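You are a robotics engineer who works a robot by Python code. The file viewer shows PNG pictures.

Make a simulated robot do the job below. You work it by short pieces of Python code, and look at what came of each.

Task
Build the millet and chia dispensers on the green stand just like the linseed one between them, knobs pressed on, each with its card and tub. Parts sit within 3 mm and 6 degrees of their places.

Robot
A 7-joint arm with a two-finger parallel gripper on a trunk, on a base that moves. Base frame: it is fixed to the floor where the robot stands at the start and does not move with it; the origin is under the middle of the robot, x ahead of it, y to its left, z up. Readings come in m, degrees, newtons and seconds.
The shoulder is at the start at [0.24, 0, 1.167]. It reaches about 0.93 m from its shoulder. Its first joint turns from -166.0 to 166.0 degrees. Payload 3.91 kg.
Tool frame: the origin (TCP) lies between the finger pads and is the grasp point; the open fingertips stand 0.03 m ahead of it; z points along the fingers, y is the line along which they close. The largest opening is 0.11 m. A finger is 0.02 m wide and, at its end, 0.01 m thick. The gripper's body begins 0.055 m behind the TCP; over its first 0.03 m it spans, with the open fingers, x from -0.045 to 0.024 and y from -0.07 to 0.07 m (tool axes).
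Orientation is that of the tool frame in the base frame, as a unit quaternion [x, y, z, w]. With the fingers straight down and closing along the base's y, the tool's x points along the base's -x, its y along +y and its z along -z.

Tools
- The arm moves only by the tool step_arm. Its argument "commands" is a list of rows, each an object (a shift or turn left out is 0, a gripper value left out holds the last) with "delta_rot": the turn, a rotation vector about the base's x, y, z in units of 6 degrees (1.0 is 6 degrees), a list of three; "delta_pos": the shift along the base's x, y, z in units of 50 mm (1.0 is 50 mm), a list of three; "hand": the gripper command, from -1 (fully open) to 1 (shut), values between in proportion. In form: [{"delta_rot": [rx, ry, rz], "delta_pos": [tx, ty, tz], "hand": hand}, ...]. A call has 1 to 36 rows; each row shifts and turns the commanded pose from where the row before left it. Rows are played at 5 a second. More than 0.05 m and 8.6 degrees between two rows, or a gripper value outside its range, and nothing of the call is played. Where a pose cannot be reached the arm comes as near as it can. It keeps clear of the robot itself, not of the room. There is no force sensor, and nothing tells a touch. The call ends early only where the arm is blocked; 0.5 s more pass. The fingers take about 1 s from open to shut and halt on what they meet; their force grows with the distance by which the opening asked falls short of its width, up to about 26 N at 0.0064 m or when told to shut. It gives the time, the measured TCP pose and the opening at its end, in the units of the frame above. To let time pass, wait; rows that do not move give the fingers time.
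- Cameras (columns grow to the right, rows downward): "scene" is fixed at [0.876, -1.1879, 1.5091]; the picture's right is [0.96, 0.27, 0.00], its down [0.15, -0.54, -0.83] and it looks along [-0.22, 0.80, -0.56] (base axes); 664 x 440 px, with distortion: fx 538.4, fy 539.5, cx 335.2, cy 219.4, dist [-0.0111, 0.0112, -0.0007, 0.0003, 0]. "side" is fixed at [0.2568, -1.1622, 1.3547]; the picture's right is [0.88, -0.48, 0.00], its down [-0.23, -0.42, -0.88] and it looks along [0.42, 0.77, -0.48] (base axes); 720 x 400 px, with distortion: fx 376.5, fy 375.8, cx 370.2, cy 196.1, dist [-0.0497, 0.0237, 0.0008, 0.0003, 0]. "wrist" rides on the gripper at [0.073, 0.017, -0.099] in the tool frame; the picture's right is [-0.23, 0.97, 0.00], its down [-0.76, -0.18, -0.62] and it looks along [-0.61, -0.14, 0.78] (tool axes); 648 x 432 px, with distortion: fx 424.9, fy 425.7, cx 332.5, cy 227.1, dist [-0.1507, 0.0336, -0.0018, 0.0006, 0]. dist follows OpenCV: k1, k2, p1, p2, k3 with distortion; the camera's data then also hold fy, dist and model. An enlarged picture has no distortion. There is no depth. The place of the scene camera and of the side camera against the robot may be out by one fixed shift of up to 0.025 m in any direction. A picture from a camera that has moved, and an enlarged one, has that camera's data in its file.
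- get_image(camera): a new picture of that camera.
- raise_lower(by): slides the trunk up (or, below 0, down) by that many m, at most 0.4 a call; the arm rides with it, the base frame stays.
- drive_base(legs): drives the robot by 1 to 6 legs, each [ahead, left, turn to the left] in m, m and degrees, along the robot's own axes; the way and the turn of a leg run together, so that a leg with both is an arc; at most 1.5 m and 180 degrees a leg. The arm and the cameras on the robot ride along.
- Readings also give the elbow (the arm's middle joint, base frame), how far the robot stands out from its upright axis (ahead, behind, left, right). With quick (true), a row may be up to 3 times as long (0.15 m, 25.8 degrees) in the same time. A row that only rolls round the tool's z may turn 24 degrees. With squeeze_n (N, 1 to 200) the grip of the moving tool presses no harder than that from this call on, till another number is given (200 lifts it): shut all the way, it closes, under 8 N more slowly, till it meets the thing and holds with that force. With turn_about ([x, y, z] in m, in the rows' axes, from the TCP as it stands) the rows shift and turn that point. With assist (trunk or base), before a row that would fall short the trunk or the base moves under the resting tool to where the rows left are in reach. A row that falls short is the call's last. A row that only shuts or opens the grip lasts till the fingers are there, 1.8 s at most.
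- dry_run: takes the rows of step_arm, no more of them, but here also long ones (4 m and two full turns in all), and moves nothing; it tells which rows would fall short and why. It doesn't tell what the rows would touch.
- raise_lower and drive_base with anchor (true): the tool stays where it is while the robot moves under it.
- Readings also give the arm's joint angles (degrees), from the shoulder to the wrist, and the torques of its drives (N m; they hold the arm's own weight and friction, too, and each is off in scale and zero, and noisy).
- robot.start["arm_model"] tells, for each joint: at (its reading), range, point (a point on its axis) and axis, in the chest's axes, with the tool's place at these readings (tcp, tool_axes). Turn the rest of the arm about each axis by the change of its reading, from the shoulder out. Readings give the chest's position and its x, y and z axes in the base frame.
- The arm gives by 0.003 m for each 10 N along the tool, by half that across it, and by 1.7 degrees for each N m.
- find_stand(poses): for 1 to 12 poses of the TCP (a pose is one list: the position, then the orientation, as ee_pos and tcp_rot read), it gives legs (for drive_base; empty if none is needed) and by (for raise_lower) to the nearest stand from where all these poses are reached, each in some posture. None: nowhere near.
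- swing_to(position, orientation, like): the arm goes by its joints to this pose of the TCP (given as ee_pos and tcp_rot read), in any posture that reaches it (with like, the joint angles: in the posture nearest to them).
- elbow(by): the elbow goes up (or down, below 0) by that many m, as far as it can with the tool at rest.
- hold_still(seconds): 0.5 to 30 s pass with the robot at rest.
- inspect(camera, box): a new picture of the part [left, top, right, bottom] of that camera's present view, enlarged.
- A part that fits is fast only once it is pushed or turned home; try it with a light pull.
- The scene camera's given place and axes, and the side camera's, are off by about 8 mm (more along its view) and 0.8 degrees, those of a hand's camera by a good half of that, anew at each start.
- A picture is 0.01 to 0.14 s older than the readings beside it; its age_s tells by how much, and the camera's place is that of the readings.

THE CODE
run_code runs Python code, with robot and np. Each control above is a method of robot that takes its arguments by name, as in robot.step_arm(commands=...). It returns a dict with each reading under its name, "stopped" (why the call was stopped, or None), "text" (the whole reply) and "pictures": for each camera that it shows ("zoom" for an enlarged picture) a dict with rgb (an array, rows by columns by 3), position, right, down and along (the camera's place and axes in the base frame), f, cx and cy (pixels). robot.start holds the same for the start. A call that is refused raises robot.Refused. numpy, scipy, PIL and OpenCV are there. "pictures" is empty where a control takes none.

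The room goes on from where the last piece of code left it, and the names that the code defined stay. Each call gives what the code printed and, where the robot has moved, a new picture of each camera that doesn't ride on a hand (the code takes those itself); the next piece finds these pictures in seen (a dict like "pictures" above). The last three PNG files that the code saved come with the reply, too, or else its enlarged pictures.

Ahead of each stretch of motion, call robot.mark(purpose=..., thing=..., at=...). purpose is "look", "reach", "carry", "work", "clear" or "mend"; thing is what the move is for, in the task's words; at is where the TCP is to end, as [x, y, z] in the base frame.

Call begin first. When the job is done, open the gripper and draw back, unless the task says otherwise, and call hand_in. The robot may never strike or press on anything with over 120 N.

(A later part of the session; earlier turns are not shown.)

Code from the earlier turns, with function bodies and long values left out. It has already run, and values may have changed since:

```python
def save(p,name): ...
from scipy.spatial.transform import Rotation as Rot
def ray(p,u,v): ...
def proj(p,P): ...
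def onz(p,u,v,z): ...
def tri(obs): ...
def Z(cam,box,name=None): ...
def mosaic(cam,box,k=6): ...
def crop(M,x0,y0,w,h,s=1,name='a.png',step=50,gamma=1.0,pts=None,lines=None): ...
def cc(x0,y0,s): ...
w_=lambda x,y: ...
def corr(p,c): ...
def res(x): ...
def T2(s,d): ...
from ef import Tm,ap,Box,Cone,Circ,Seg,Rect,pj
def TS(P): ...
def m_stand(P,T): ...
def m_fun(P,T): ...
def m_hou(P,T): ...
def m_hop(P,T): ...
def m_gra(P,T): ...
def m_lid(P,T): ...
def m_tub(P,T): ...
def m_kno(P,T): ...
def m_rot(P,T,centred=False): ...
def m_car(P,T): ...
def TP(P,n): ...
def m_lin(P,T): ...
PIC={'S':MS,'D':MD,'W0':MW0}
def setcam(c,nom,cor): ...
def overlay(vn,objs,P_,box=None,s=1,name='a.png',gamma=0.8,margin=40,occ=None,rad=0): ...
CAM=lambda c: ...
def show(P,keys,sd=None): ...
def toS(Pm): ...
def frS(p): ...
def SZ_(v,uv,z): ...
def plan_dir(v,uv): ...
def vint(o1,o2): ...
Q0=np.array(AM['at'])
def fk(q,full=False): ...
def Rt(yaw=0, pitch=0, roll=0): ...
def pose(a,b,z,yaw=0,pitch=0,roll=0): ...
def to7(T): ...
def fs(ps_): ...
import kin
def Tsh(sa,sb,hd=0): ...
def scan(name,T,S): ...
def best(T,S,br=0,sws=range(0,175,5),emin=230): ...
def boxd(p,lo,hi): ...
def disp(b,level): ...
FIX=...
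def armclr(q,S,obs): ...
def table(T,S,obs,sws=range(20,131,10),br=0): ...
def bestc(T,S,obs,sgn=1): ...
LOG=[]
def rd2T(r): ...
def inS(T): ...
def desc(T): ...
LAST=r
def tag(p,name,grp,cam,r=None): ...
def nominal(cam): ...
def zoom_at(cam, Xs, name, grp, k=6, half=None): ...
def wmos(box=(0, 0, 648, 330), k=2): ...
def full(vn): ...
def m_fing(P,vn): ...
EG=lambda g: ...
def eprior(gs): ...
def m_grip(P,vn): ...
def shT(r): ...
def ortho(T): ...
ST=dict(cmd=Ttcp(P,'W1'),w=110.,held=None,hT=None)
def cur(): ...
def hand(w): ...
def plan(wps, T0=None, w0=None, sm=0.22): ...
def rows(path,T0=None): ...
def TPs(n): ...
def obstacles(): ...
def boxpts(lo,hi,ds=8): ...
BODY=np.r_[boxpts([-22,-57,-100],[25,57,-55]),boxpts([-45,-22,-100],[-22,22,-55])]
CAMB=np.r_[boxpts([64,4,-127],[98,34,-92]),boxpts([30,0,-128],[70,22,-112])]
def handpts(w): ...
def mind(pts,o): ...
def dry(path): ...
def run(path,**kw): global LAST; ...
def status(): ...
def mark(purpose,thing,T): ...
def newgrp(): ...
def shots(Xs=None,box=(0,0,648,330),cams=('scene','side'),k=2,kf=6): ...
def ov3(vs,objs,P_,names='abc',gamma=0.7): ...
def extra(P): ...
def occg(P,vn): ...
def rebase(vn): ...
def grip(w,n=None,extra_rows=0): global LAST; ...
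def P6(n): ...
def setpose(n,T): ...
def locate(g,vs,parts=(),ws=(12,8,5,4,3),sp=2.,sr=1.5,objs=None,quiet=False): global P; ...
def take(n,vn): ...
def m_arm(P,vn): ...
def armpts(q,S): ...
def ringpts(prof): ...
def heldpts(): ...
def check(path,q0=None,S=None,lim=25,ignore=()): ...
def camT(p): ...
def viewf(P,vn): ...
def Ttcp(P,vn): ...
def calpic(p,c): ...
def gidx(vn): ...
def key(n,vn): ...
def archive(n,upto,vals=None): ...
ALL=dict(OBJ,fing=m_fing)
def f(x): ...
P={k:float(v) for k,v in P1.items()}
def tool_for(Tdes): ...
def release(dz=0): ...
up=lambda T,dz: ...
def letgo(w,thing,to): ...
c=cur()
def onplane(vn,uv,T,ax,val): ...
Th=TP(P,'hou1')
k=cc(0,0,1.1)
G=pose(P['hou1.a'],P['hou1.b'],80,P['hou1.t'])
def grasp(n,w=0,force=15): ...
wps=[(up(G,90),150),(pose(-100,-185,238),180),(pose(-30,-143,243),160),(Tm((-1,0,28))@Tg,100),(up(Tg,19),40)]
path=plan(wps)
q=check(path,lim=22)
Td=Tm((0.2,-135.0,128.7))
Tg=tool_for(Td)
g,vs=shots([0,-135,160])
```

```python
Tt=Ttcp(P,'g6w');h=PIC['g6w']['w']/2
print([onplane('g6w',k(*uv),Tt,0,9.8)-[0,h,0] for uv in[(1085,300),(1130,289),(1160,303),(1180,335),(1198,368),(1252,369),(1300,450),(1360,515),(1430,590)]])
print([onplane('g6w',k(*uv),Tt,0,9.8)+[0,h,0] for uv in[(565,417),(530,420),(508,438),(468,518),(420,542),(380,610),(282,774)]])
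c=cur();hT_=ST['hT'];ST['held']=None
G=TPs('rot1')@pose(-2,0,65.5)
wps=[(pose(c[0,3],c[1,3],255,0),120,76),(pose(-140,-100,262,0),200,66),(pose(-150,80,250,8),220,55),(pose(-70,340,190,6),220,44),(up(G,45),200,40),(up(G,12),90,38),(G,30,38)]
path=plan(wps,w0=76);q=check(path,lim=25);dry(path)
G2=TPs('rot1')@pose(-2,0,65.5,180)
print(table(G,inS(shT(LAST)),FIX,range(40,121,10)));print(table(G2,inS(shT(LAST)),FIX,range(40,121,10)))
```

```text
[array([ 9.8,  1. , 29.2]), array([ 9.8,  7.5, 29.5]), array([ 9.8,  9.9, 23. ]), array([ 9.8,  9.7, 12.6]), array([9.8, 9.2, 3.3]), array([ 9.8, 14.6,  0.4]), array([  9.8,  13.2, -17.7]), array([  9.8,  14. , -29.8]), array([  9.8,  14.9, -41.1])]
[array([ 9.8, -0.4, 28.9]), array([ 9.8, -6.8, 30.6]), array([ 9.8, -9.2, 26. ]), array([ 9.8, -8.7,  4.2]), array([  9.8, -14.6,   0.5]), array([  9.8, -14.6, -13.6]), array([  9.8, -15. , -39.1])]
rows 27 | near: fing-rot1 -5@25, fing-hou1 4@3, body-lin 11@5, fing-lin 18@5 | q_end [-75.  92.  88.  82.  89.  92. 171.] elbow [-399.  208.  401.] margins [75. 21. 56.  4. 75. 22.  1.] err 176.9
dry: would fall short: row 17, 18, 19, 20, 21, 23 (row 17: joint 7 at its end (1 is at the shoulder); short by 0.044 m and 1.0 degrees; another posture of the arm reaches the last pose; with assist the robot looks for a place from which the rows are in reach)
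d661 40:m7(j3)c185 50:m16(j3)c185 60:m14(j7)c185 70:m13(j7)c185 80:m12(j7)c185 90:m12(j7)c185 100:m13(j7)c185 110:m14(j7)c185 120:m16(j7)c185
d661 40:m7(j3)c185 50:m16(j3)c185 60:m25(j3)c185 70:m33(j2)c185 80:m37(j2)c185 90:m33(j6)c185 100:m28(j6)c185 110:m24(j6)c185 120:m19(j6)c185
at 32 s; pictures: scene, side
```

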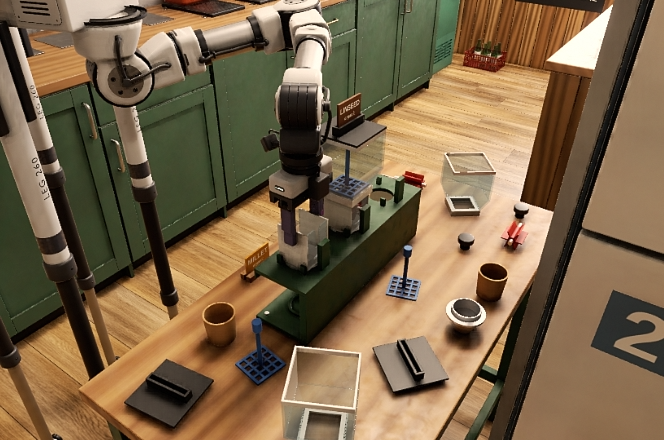

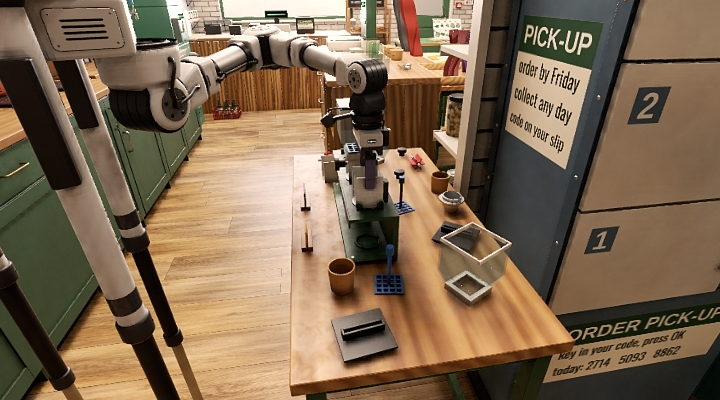

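```python
def handpts(w):
    h=w/2;f=np.r_[boxpts([-10,h,1],[10,h+10,30],5),boxpts([-10,h,-45],[10,h+15,1],6),boxpts([-12,h,-57],[12,h+16,-43])];return np.r_[f,f*[1,-1,1]]
G=TPs('rot1')@pose(-2,0,63,180)
wps=[(pose(c[0,3],c[1,3],250,0),120,76),(pose(-115,-150,262,10),200,70),(pose(-150,-40,262,45),220,60),(pose(-150,110,250,90),220,52),(pose(-90,290,200,145),220,44),(up(G,55),200,40),(up(G,14),90,38),(G,30,38)]
path=plan(wps,w0=76);q=check(path,lim=25);dry(path)
ST['held']='rot1';ST['hT']=np.linalg.inv(G)@TPs('rot1');ST['gw']=26
H=pose(-2,-135,252,180)
wb=[(up(G,60),120),(pose(-90,290,200,170),220),(pose(-155,110,250,130),220),(pose(-150,-40,270,120),200),(pose(-100,-140,280,150),200),(pose(-10,-138,280,180),150),(H,60)]
q=check(plan(wb,G,0),q,lim=25);check(plan([(pose(-2,-135,210.6,180),30)],H,0),q,lim=25);ST['held']=None
```

```text
rows 36 | near: fing-rot1 -5@33, fing-hou1 6@3 | q_end [-66.  88. 107.  59.  83.  74.  21.] elbow [-342.  201.  361.] margins [72. 19. 40.  3. 81. 29. 50.] err 0.0
dry: every row is in reach
rows 29 | near: held-hou1 -15@28, held-table 1@0, held-posts 16@28, fing-hou1 18@28, body-lin 24@18 | q_end [-45. 122.  97. 122.  64.  68. -50.] elbow [-243.  107.  576.] margins [ 72.   0.  40.   5.  81.  33. 122.] err 0.0
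rows 12 | near: held-hou1 -31@8, fing-hou1 -19@11, held-posts 1@7, held-fun1 9@11, held-pegs 9@11, held-stand 23@11 | q_end [-42. 120. 103. 123.  70.  65. -53.] elbow [-228.  109.  559.] margins [119.   2.  44.  24.  94.  47. 119.] err 0.0
at 32 s; pictures: scene, side
```

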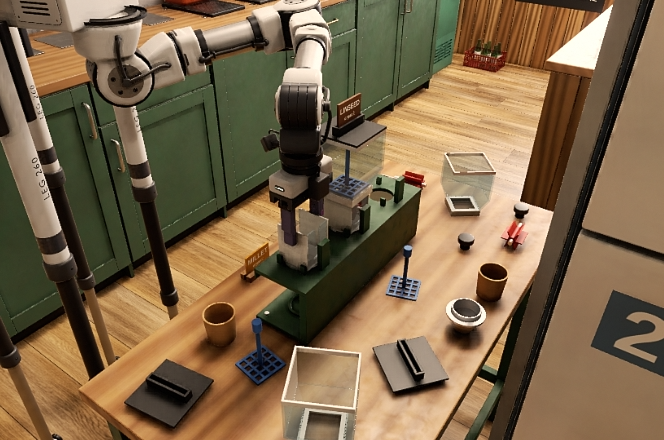

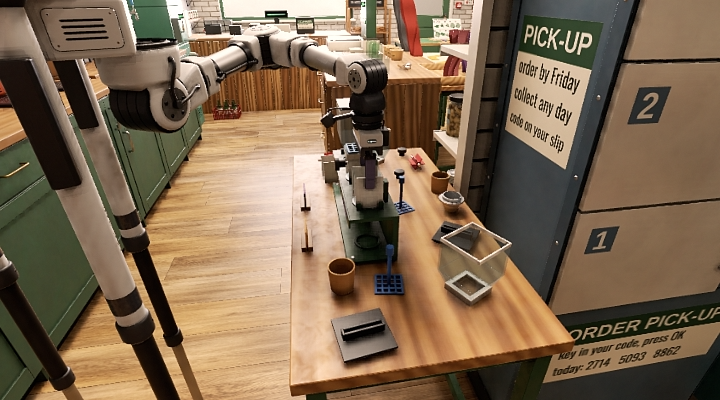

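```python
letgo(76,'housing',wps[0][0]);archive('hou1',ST['n']);P.update({'hou1.z':128.8,'hou1.rx':0,'hou1.ry':0})
mark('reach','rotor for the chia dispenser',G);run(path)
g,vs=shots([-46,389,40]);A=locate(g,vs,['rot1']);ov3(vs,ALL,P)
```

```text
t 32.8 read pos [   0.84 -135.25  207.26] yaw 0.01 pitch 0.04 rollx 0.47 | read-cmd [ 0.4 -0.2 -1.7] rot [0.32 0.12 0.31] | w 76.1 | q [-44.4, 99.6, 91.1, 122.1, 82.6, 84.4, 121.9] elbow [-221.  149.  443.] trunk [-0.682, 0.0]
t 40.4 read pos [-48.65 388.39  61.56] yaw -173.62 pitch -0.03 rollx 0.23 | read-cmd [-1.1 -0.3 -1.4] rot [-0.22 -0.05  0.25] | w 37.9 | q [-65.8, 87.3, 106.6, 58.6, 83.3, 74.6, 20.5] elbow [-342.  201.  358.] trunk [-0.682, 0.0]
{'g9w': (604, 0.44), 'g9c': (1265, 0.25), 'g9i': (2196, 0.3)}
tool pos [-48.77 388.48  62.5 ] yaw -173.55 pitch 0.10 rollx 0.40 | minus cmd [-1.17 -0.18 -0.5 ] [-0.41  0.06  0.32] e [-0.08  0.12  0.93 -0.14  0.16  0.07] sd [0.07 0.14 0.11 0.07 0.09 0.07]
rot1.a=-45.68(0.10), rot1.b=389.03(0.11), rot1.z=-0.09(0.09), rot1.rx=-0.03(0.12), rot1.ry=0.11(0.11), rot1.t=6.20(0.09)
at 40 s; pictures: scene, side, a.png, b.png, c.png
```

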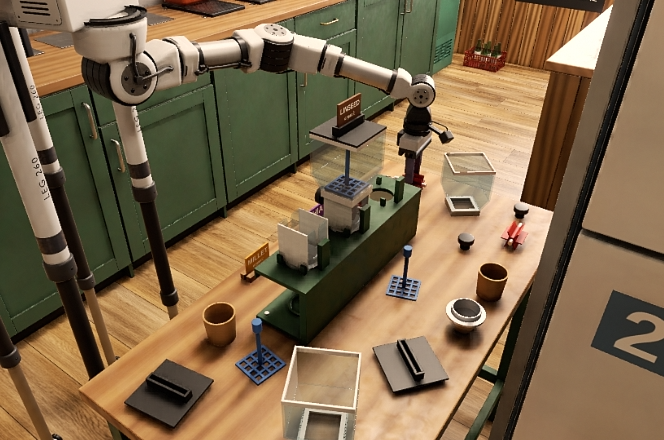

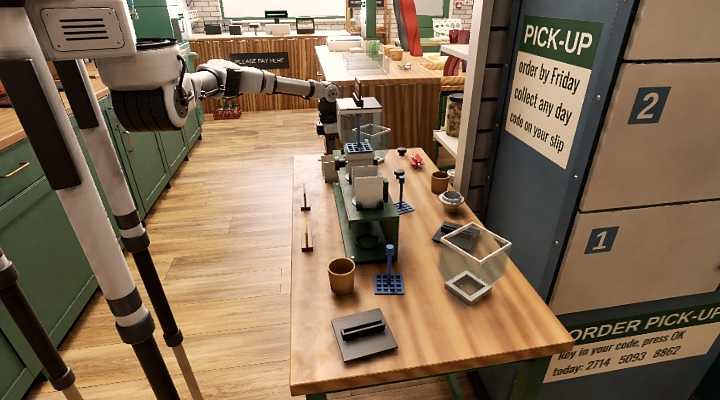

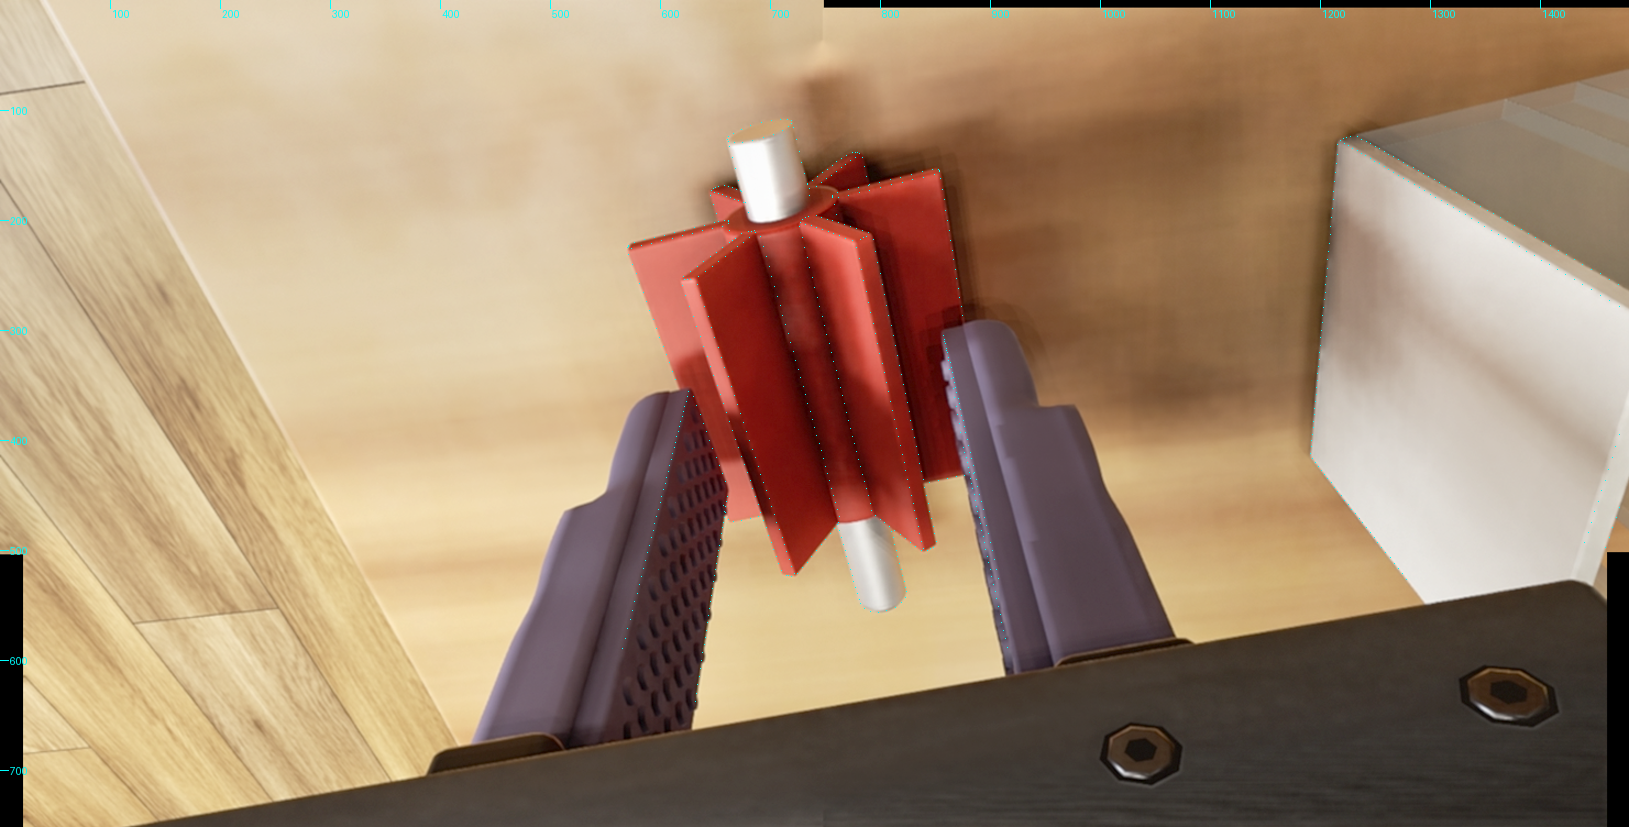

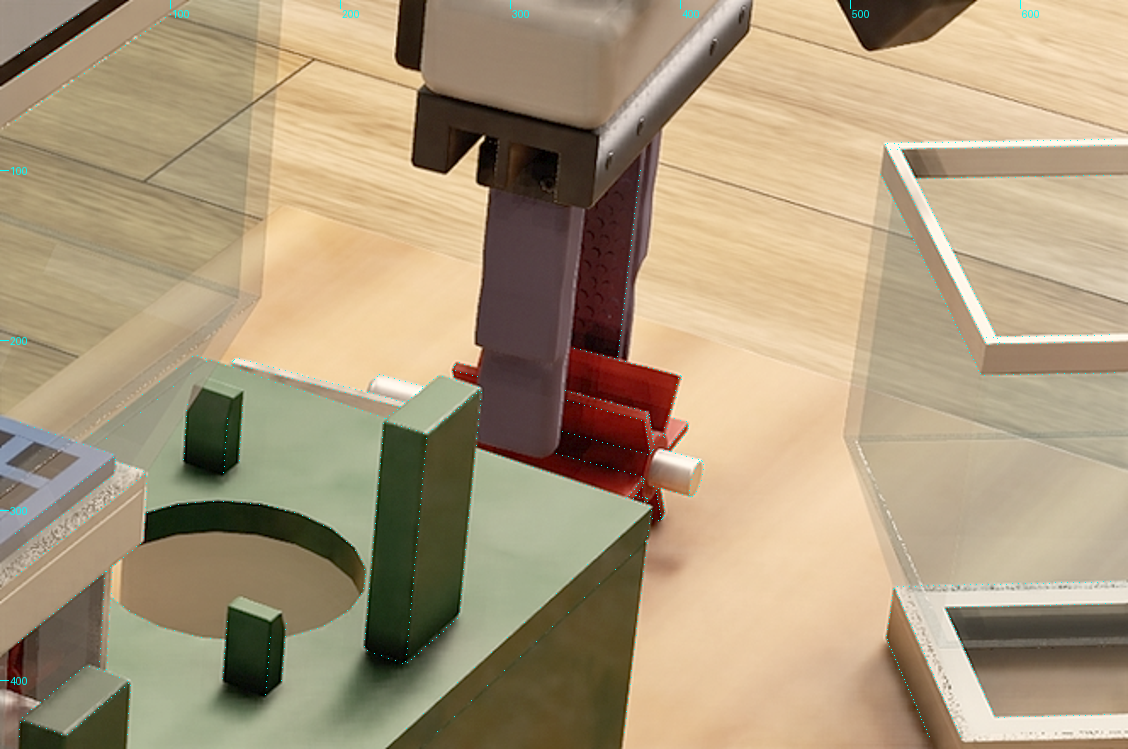

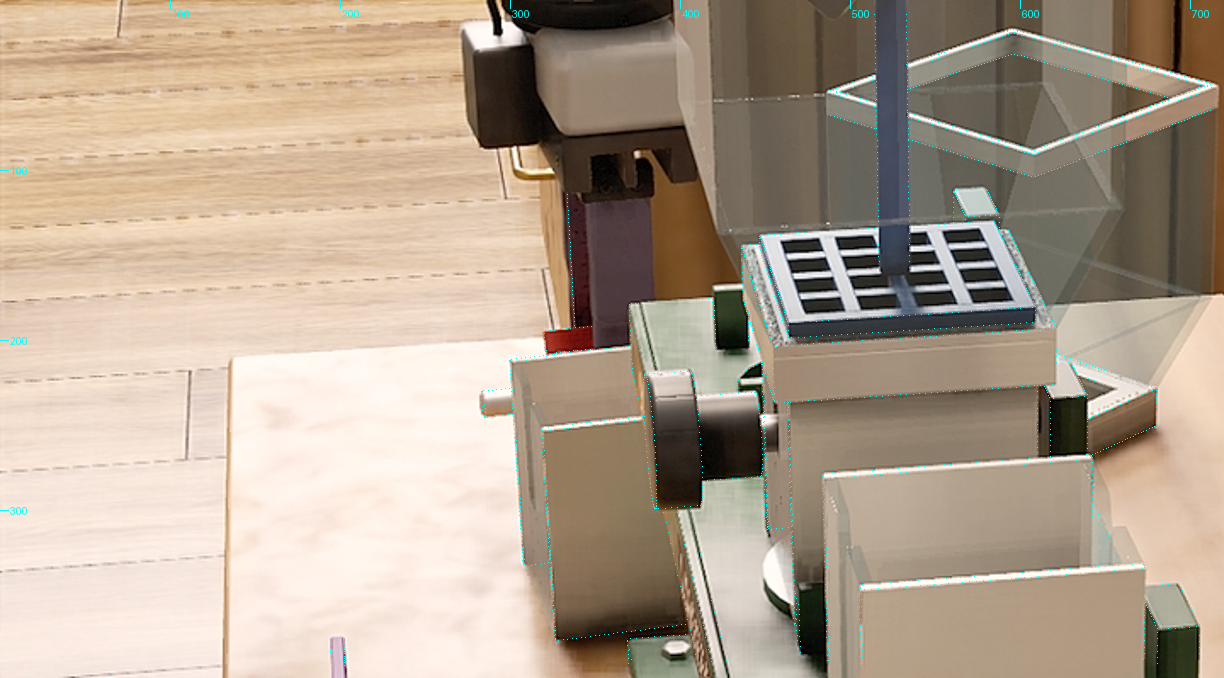

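```python
def grasp(n,w=0,force=15,A=None):
    archive(n,ST['n']);grip(w,force);ST['held']=n;ST['hT']=np.linalg.inv(cur() if A is None else A)@TPs(n);ST['gw']=LAST['grip_width']*1000
grasp('rot1',A=A)
Td=Tm((-0.7,-135,147.6));Tg=tool_for(Td);print(desc(Tg))
G=cur()
wb=[(up(G,60),120),(pose(-90,290,200,170),220),(pose(-155,110,250,130),220),(pose(-150,-40,275,120),200),(pose(-100,-143,290,150),200),(pose(-12,-138,292,180),150),(up(Tg,72),80),(up(Tg,61),30)]
path=plan(wb);q=check(path,lim=25)
if abs(LAST['grip_width']-0.026)<0.003 and dry(path):
    mark('carry','rotor into the chia housing',Tg);run(path)
    g,vs=shots([0,-135,205]);A=locate(g,vs,['hou1']);ov3(vs,ALL,P)
```

```text
t 42.1 read pos [-48.33 387.45  62.66] yaw -173.62 pitch -0.03 rollx 0.23 | read-cmd [-0.7 -1.2 -0.3] rot [-0.22 -0.05  0.25] | w 25.5 | q [-65.8, 87.4, 106.5, 58.7, 83.3, 74.6, 20.5] elbow [-342.  201.  358.] trunk [-0.682, 0.0]
pos [  -3.95 -135.24  210.18] yaw -179.74 pitch -0.01 rollx 0.37
rows 29 | near: held-table 1@0, held-hou1 5@28 | q_end [-47. 123.  94. 121.  62.  70. -50.] elbow [-251.  109.  580.] margins [ 72.   0.  40.   5.  81.  33. 122.] err 0.0
dry: every row is in reach
t 48.1 read pos [  -4.47 -135.18  271.16] yaw -179.63 pitch -0.19 rollx 0.43 | read-cmd [-0.5  0.1 -0. ] rot [-0.06 -0.18  0.12] | w 25.5 | q [-46.4, 106.9, 85.0, 121.4, 72.8, 84.9, -56.2] elbow [-233.  147.  494.] trunk [-0.682, 0.0]
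{'g10w': (2103, 0.43), 'g10c': (1141, 0.34), 'g10i': (2571, 0.34)}
tool pos [  -4.97 -135.78  270.87] yaw -179.66 pitch -0.05 rollx 0.53 | minus cmd [-1.02 -0.54 -0.31] [-0.16 -0.04  0.08] e [-0.66 -0.41 -0.29 -0.05  0.16 -0.03] sd [0.03 0.05 0.04 0.01 0.01 0.01]
hou1.a=-0.58(0.06), hou1.b=-135.20(0.06), hou1.z=128.90(0.06), hou1.rx=0.01(0.05), hou1.ry=0.02(0.06), hou1.t=0.25(0.05)
rot1.a=-1.56(0.04), rot1.b=-136.13(0.06), rot1.z=207.82(0.04), rot1.rx=-0.21(0.08), rot1.ry=-0.09(0.07), rot1.t=-0.11(0.05)
in hand [ 3.35 -0.22 63.05] z axis [-0.001  0.006 -1.   ] x axis [ 1.     0.008 -0.001]
at 48 s; pictures: scene, side, a.png, b.png, c.png
```

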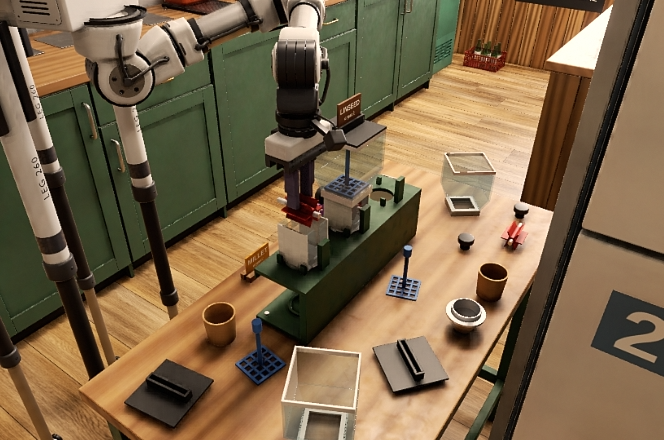

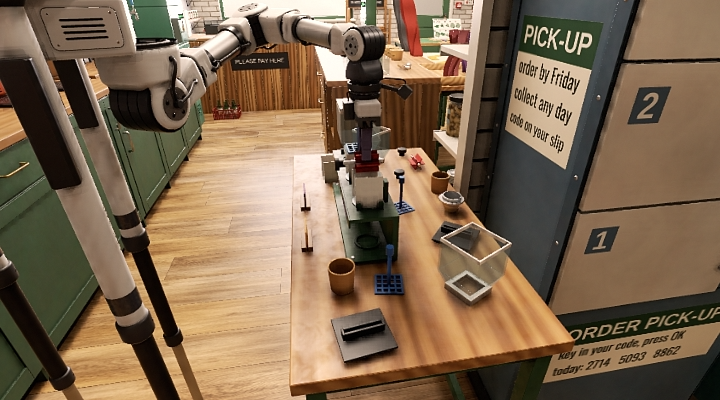

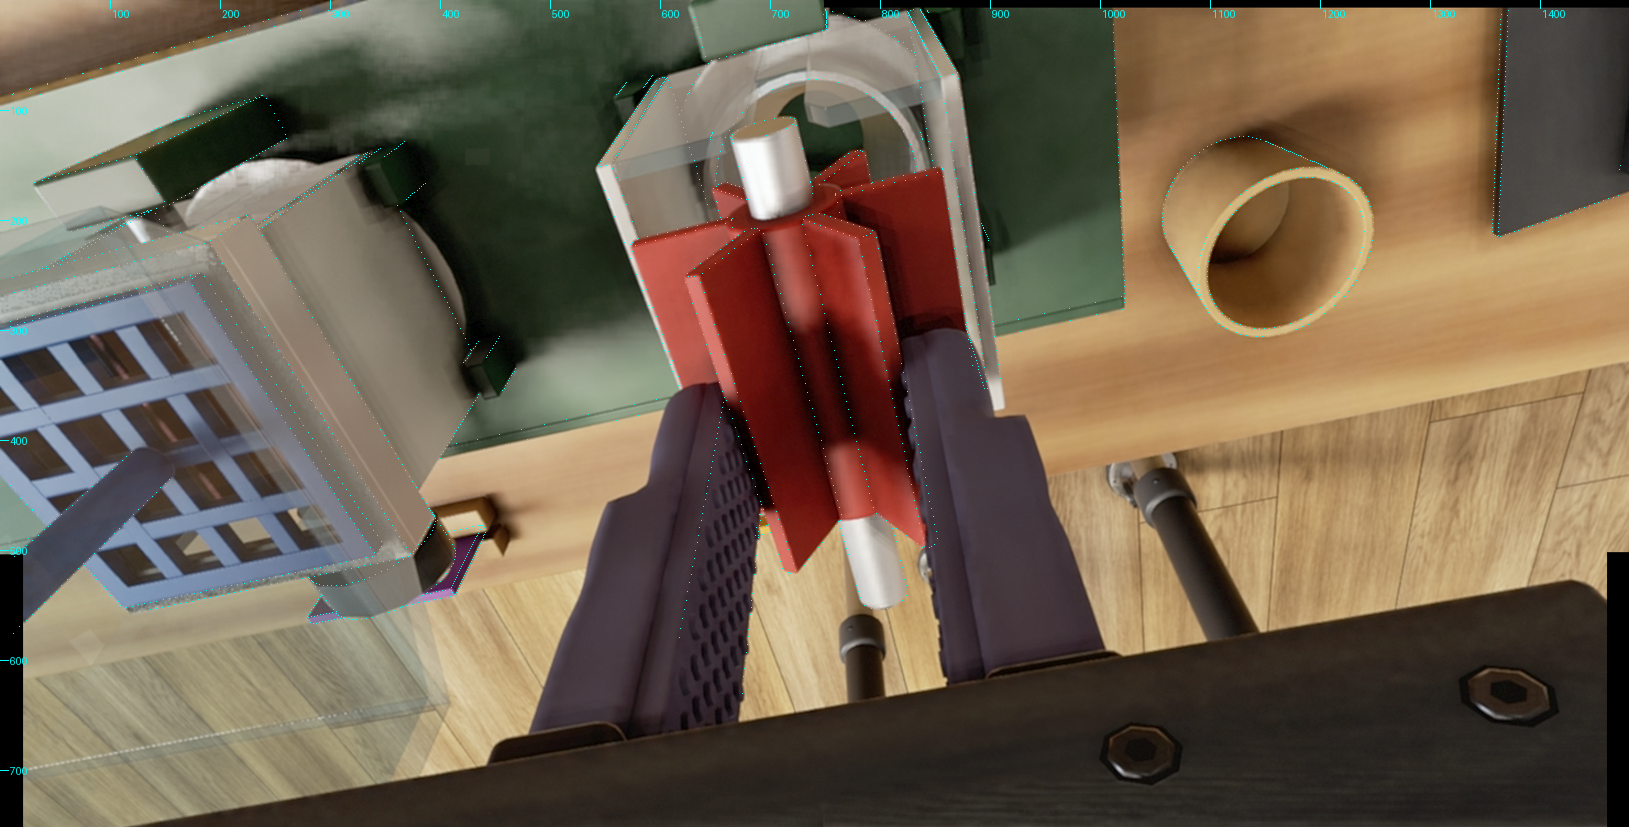

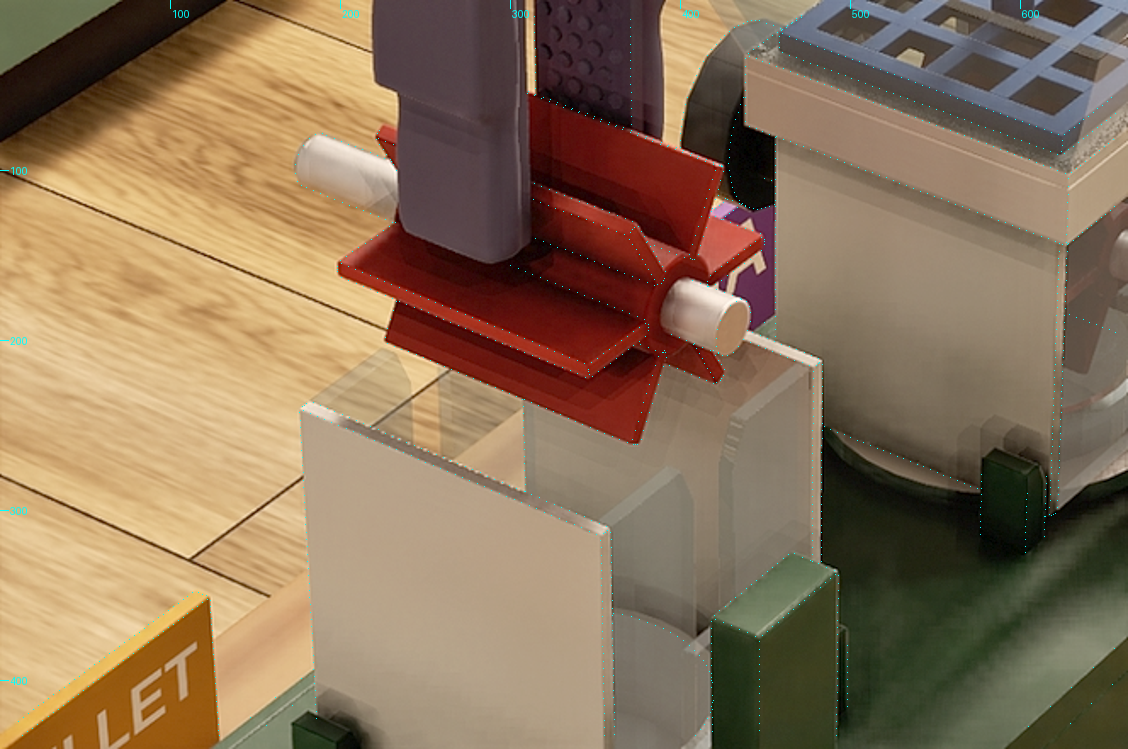

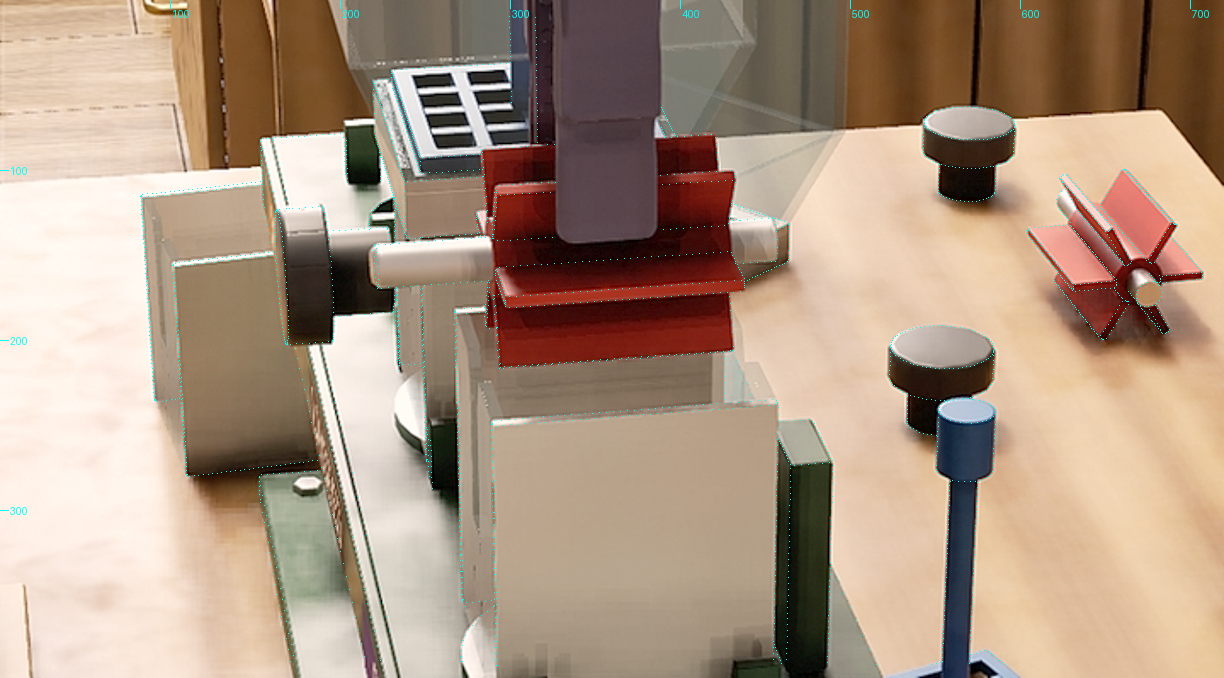

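```python
def rebase(vn,fr=0.5):
    A=Ttcp(P,vn);c=ST['cmd'];rv=Rot.from_matrix(A[:3,:3]@c[:3,:3].T).as_rotvec();N=A.copy();N[:3,:3]=Rot.from_rotvec(fr*rv).as_matrix()@c[:3,:3];ST['cmd']=ortho(N)
rebase(vs[0])
Td=Tm((-0.6,-135.2,147.6),rz=0.2);Tg=tool_for(Td);print(desc(Tg))
run(plan([(up(Tg,55),12),(up(Tg,36),35),(up(Tg,5),30),(Tg,12)]))
archive('rot1',ST['n'])
g,vs=shots([0,-135,185]);A=locate(g,vs,['hou1']);ov3(vs,ALL,P)
```

```text
pos [  -3.91 -135.09  210.65] yaw -179.35 pitch 0.04 rollx 0.33
t 51.6 read pos [  -3.28 -134.66  211.16] yaw -179.18 pitch 0.04 rollx 0.47 | read-cmd [0.6 0.4 0.5] rot [-0.14 -0.    0.17] | w 25.5 | q [-45.3, 103.2, 92.7, 122.9, 80.0, 80.2, -58.0] elbow [-225.  149.  469.] trunk [-0.682, 0.0]
{'g11w': (1775, 0.53), 'g11c': (970, 0.36), 'g11i': (2569, 0.33)}
tool pos [  -4.   -134.85  210.33] yaw -179.17 pitch -0.04 rollx 0.49 | minus cmd [-0.09  0.24 -0.33] [-0.16 -0.09  0.18] e [-0.74  0.05 -0.83 -0.05 -0.07  0.01] sd [0.02 0.04 0.03 0.01 0.01 0.01]
hou1.a=-0.58(0.05), hou1.b=-135.21(0.05), hou1.z=128.91(0.05), hou1.rx=-0.03(0.04), hou1.ry=0.00(0.05), hou1.t=0.28(0.05)
rot1.a=-0.49(0.07), rot1.b=-135.11(0.07), rot1.z=147.25(0.07), rot1.rx=-0.18(0.11), rot1.ry=-0.16(0.11), rot1.t=0.39(0.07)
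in hand [ 3.46 -0.23 63.08] z axis [-0.002  0.005 -1.   ] x axis [ 1.     0.008 -0.002]
at 52 s; pictures: scene, side, a.png, b.png, c.png
```

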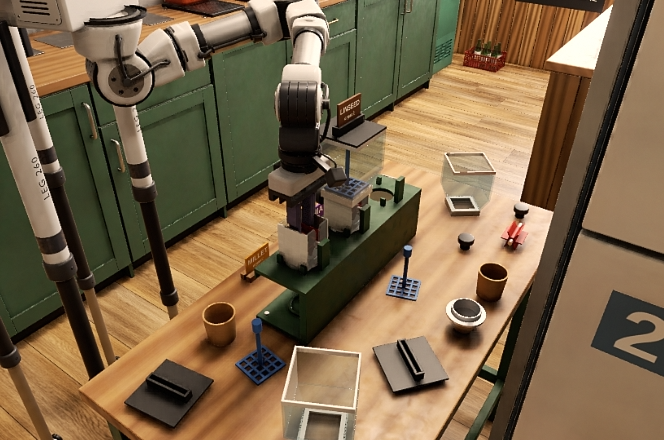

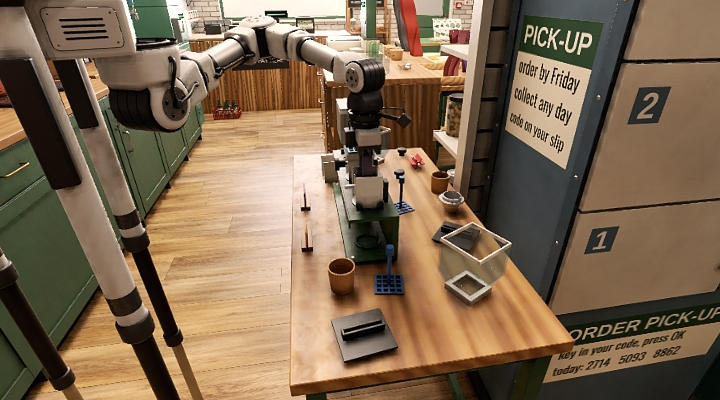

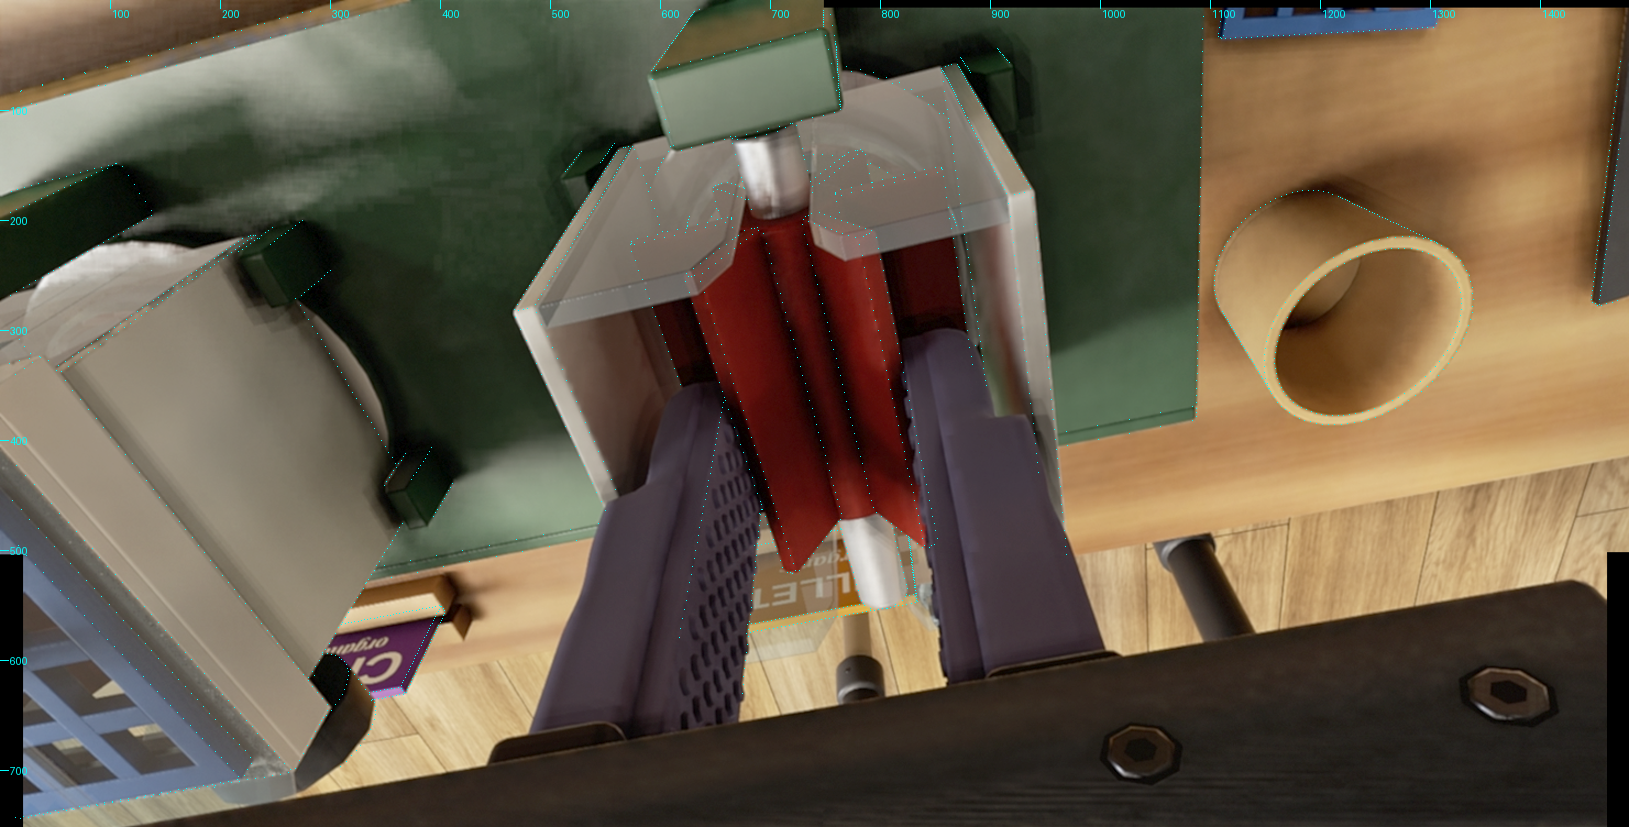

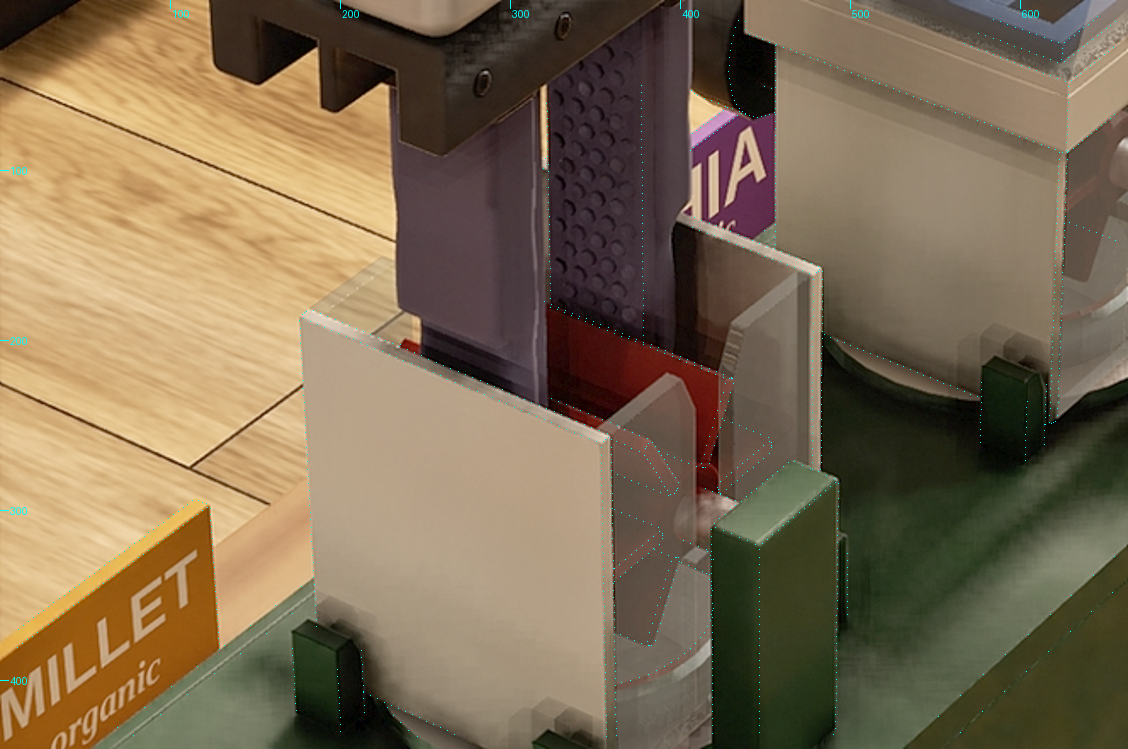

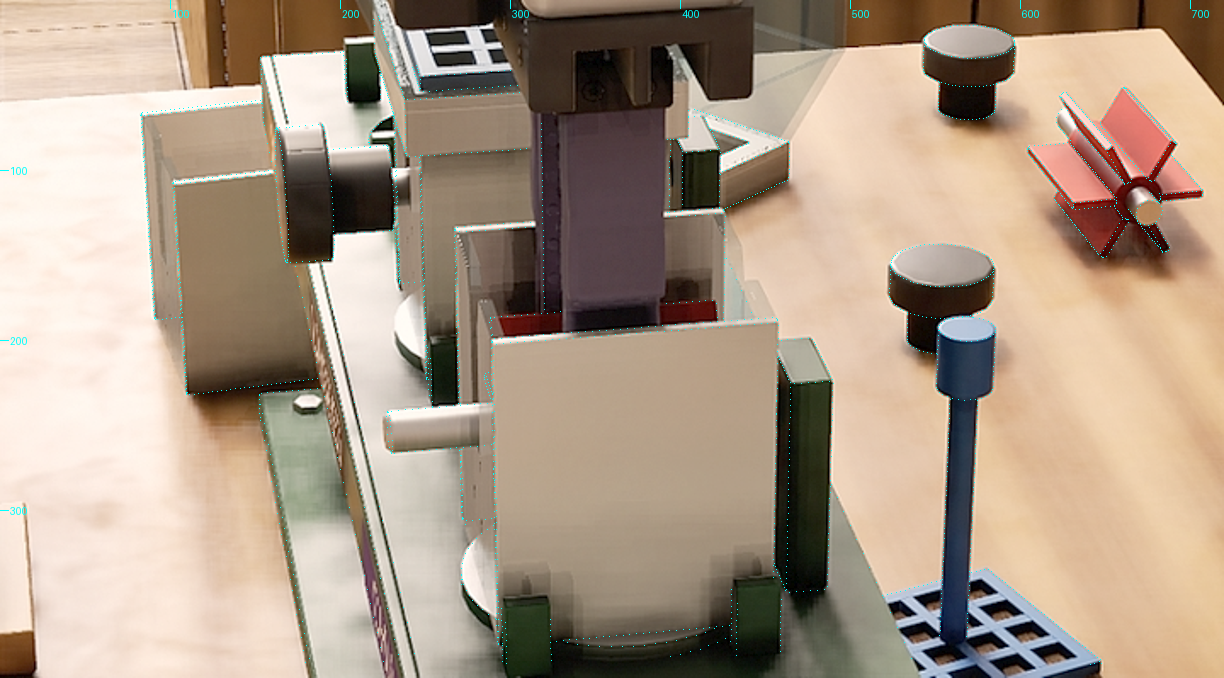

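```python
def swivel(q):
    T,E,W,*_=kin.fk(q);n=W/np.linalg.norm(W);u=np.array([0,0,1.])-n*n[2];u/=np.linalg.norm(u);l=np.cross(u,n);return np.degrees(np.arctan2(E@l,E@u))
print(swivel(Q0))
for c_,r in LOG: print(np.round(inS(c_)[:3,3]),round(swivel(r['joint angles']),1),r['joint angles'])
SBn=inS(shT(LAST));print(SBn[:3,3])
ob=FIX+disp(-135,0)
for n,T,o in [('hop1',pose(185,-334,135,207.5),ob),('mid',pose(100,-240,270,195),ob),('hopC',pose(0,-135,328,180),ob),('gra1',pose(21,-289,120,170),ob+disp(-135,1)),('graC',pose(0,-135,328,180),ob),('lid1',pose(-55,-420,45,188.6),ob+disp(-135,1))]:
    print(n,table(T,SBn,o,range(30,111,10)))
```

```text
98.97205784458495
[154. 144. 108.] 86.8 [-42.2, 86.1, 96.4, 66.9, 91.3, 82.4, 129.0]
[152. 143.  70.] 86.9 [-41.1, 83.1, 98.0, 64.5, 92.3, 79.9, 130.0]
[  -2. -134.  203.] 81.8 [-44.7, 98.8, 91.1, 122.2, 82.9, 84.3, 122.2]
[  -0. -135.  160.] 81.8 [-44.1, 95.8, 96.5, 121.8, 87.7, 81.4, 122.0]
[-126. -197.  118.] 80.2 [-42.1, 95.3, 104.6, 143.4, 98.4, 76.9, 97.6]
[-126. -197.   80.] 79.9 [-40.6, 92.8, 111.4, 141.7, 105.6, 74.9, 96.9]
[   0. -135.  228.] 81.2 [-44.7, 100.7, 88.7, 121.7, 80.5, 85.6, 122.9]
[   0. -135.  209.] 81.1 [-44.3, 99.7, 90.9, 122.0, 82.4, 84.6, 121.9]
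[-48. 389.  63.] 76.7 [-65.8, 87.3, 106.6, 58.6, 83.3, 74.6, 20.5]
[  -4. -135.  271.] 77.4 [-46.4, 106.9, 85.0, 121.4, 72.8, 84.9, -56.2]
[  -4. -135.  211.] 77.1 [-45.3, 103.2, 92.7, 122.9, 80.0, 80.2, -58.0]
[-408.834 -155.127  387.362]
hop1 d621 30:m0(j3)c193 40:m11(j2)c165 50:m15(j2)c137 60:m20(j2)c109 70:m25(j2)c83 80:m31(j2)c66 90:m28(j6)c42 100:m22(j6)c23 110:m16(j6)c31
mid d523 60:m5(j2)c155 70:m12(j2)c131 80:m20(j2)c104 90:m18(j6)c78 100:m11(j6)c54 110:m3(j6)c40
hopC d434 70:m7(j2)c121 80:m15(j2)c121 90:m14(j6)c121 100:m6(j6)c121
gra1 d454 40:m0(j2)c74 50:m6(j2)c63 60:m14(j2)c51 70:m22(j2)c37 80:m30(j2)c23 90:m29(j6)c9 100:m21(j6)c0 110:m13(j6)c0
graC d434 70:m7(j2)c121 80:m15(j2)c121 90:m14(j6)c121 100:m6(j6)c121
lid1 d462 30:m0(j3)c154 40:m8(j2)c128 50:m14(j2)c98 60:m20(j2)c67 70:m28(j2)c35 80:m35(j4)c7 90:m34(j6)c11 100:m26(j6)c21 110:m19(j6)c33
at 52 s; pictures: none, as the robot has not moved
```

```python
def iksw(Tl,sw,qp):
    # constant swivel, moved only as far as the joint limits force it
    for d in [0]+[s*k for k in range(1,60) for s in(1,-1)]:
        ss=kin.ik(Tl,sw+d*1.5)
        if not ss: return None,sw
        q=min(ss,key=lambda x:np.abs(x-qp)[4:].sum())
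        if kin.margin(q).min()>0.5 and np.abs(q-qp).max()<60: return q,sw+d*1.5
    return None,sw
def check(path,q0=None,S=None,lim=25,ignore=(),dsw=0):
    q=np.array(LAST['joint angles'] if q0 is None else q0,float);S=inS(shT(LAST)) if S is None else S;Si=np.linalg.inv(S);ob=obstacles();rep={};mm=np.full(7,999.);bad=[]
    pv=None;dense=[];hp=heldpts() if ST['held'] else None;sw=swivel(q)+dsw;sws=[]
    for i,(T,w) in enumerate(path):
        if pv is not None:
            for f in(1/3,2/3): dense.append((i,ortho(pv*(1-f)+T*f),w))
        dense.append((i,T,w));pv=T
    for i,T,w in dense:
        q2,sw=iksw(Si@T,sw,q);sws.append(sw)
        if q2 is None: bad.append(i)
        else: q=q2
        mm=np.minimum(mm,kin.margin(q))
        parts={'arm':armpts(q,S),'body':ap(T,BODY),'cam':ap(T,CAMB),'fing':ap(T,handpts(w if ST['held'] is None else max(w,ST.get('gw',0))))}
        if ST['held']: parts['held']=ap(T@ST['hT'],hp)
        for pn,pts in parts.items():
            for on,o in ob.items():
                if on in ignore: continue
                d=mind(pts,o)
                if d<lim and d<rep.get((pn,on),(1e9,))[0]: rep[(pn,on)]=(d,i)
    print('rows',len(path),'| near:',', '.join('%s-%s %.0f@%d'%(*k,*v) for k,v in sorted(rep.items(),key=lambda x:x[1][0])),'| q_end',np.round(q),'sw %.0f..%.0f end %.0f'%(min(sws),max(sws),sws[-1]),'margins',np.round(mm),'UNREACHED %s'%sorted(set(bad)) if bad else '')
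    return q
c=cur();ST['held']=None
G=pose(P['gra1.a'],P['gra1.b'],116,P['gra1.t']+180)
wps=[(up(c,20),50,31),(up(c,45),120,31),(pose(18,-270,230,172),200,34),(up(G,60),160,34),(up(G,15),90,34),(G,35,34)]
path=plan(wps,w0=30.5);q=check(path,lim=30);check(path,lim=30,dsw=8);ok=dry(path)
```

```text
rows 18 | near: fing-hou1 -16@0, fing-rot1 -9@0, arm-lin 3@17, fing-gra1 9@13, body-lin 28@0 | q_end [-18.  96. 104. 113.  90.  75. -65.] sw 77..77 end 77 margins [118.  18.  43.  24.  74.  32. 107.] 
rows 18 | near: fing-hou1 -16@0, arm-lin -11@17, fing-rot1 -9@0, fing-gra1 9@13, body-lin 28@0 | q_end [-20.  89. 100. 113.  94.  81. -65.] sw 85..85 end 85 margins [119.  25.  47.  24.  70.  25. 107.] 
dry: every row is in reach
at 52 s; pictures: scene, side
```

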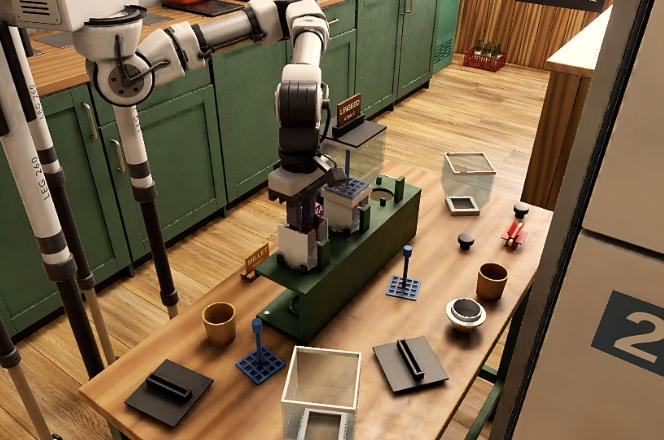

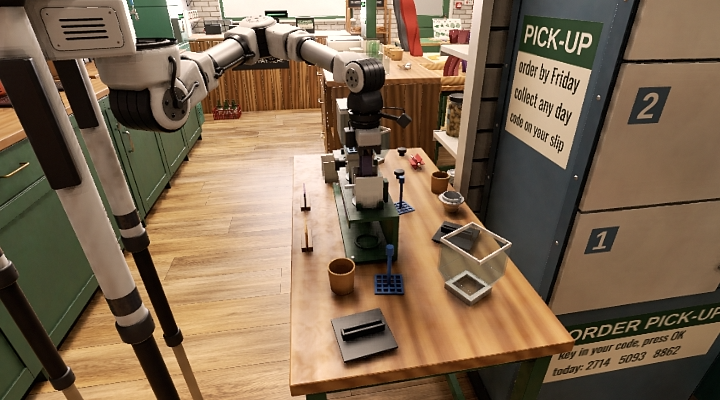

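```python
wps=[(up(c,20),50,31),(up(c,45),120,31),(pose(15,-250,245,173),200,34),(up(G,95),120,34)]
path=plan(wps,w0=30.5);q=check(path,lim=40);check(path,lim=40,dsw=6)
if dry(path):
    letgo(30.5,'rotor',wps[1][0]);mark('reach','grate for the chia dispenser',G);run(path)
    r=robot.elbow(by=0.10);LAST=r;print(r['stopped']);status();print(swivel(r['joint angles']))
    p2=plan([(up(G,15),110,34),(G,35,34)]);check(p2,lim=40);check(p2,lim=40,dsw=8)
```

```text
rows 13 | near: fing-hou1 -16@0, fing-rot1 -9@0, body-lin 28@0, fing-posts 32@0, arm-lin 33@0, fing-pegs 38@0 | q_end [-20. 103.  94. 114.  80.  81. -63.] sw 77..77 end 77 margins [118.  18.  53.  24.  84.  31. 109.] 
rows 13 | near: fing-hou1 -16@0, fing-rot1 -9@0, body-lin 28@0, arm-lin 28@0, fing-posts 32@0, fing-pegs 38@0 | q_end [-21.  98.  91. 114.  83.  86. -64.] sw 83..83 end 83 margins [118.  23.  56.  24.  81.  26. 108.] 
dry: every row is in reach
t 52.4 read pos [  -3.28 -134.66  211.16] yaw -179.18 pitch 0.04 rollx 0.47 | read-cmd [0.6 0.4 0.5] rot [-0.14 -0.    0.17] | w 30.8 | q [-45.3, 103.2, 92.7, 122.9, 80.0, 80.2, -58.0] elbow [-225.  149.  469.] trunk [-0.682, 0.0]
t 55.5 read pos [  21.14 -289.02  209.56] yaw 170.41 pitch 0.03 rollx 0.36 | read-cmd [-0.1  0.2 -1.4] rot [-0.35  0.09  0.26] | w 33.7 | q [-20.4, 103.1, 94.3, 113.9, 79.5, 80.6, -63.4] elbow [-114.   45.  466.] trunk [-0.682, 0.0]
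None
t 56.6 read pos [  20.86 -289.44  209.86] yaw 170.41 pitch 0.03 rollx 0.36 | read-cmd [-0.4 -0.2 -1.1] rot [-0.35  0.09  0.26] | w 33.7 | q [-17.1, 119.9, 106.6, 113.9, 66.7, 64.4, -58.2] elbow [-133.    8.  558.] trunk [-0.682, 0.0]
56.35516268944766
rows 11 | near: fing-gra1 9@6 | q_end [-12. 112. 117. 113.  77.  58. -63.] sw 56..56 end 56 margins [147.   4.  30.  33.  87.  50. 109.] 
rows 11 | near: fing-gra1 9@6, arm-lin 31@10 | q_end [-15. 106. 112. 113.  82.  64. -64.] sw 64..64 end 64 margins [145.  11.  35.  33.  82.  44. 108.]
at 57 s; pictures: scene, side
```

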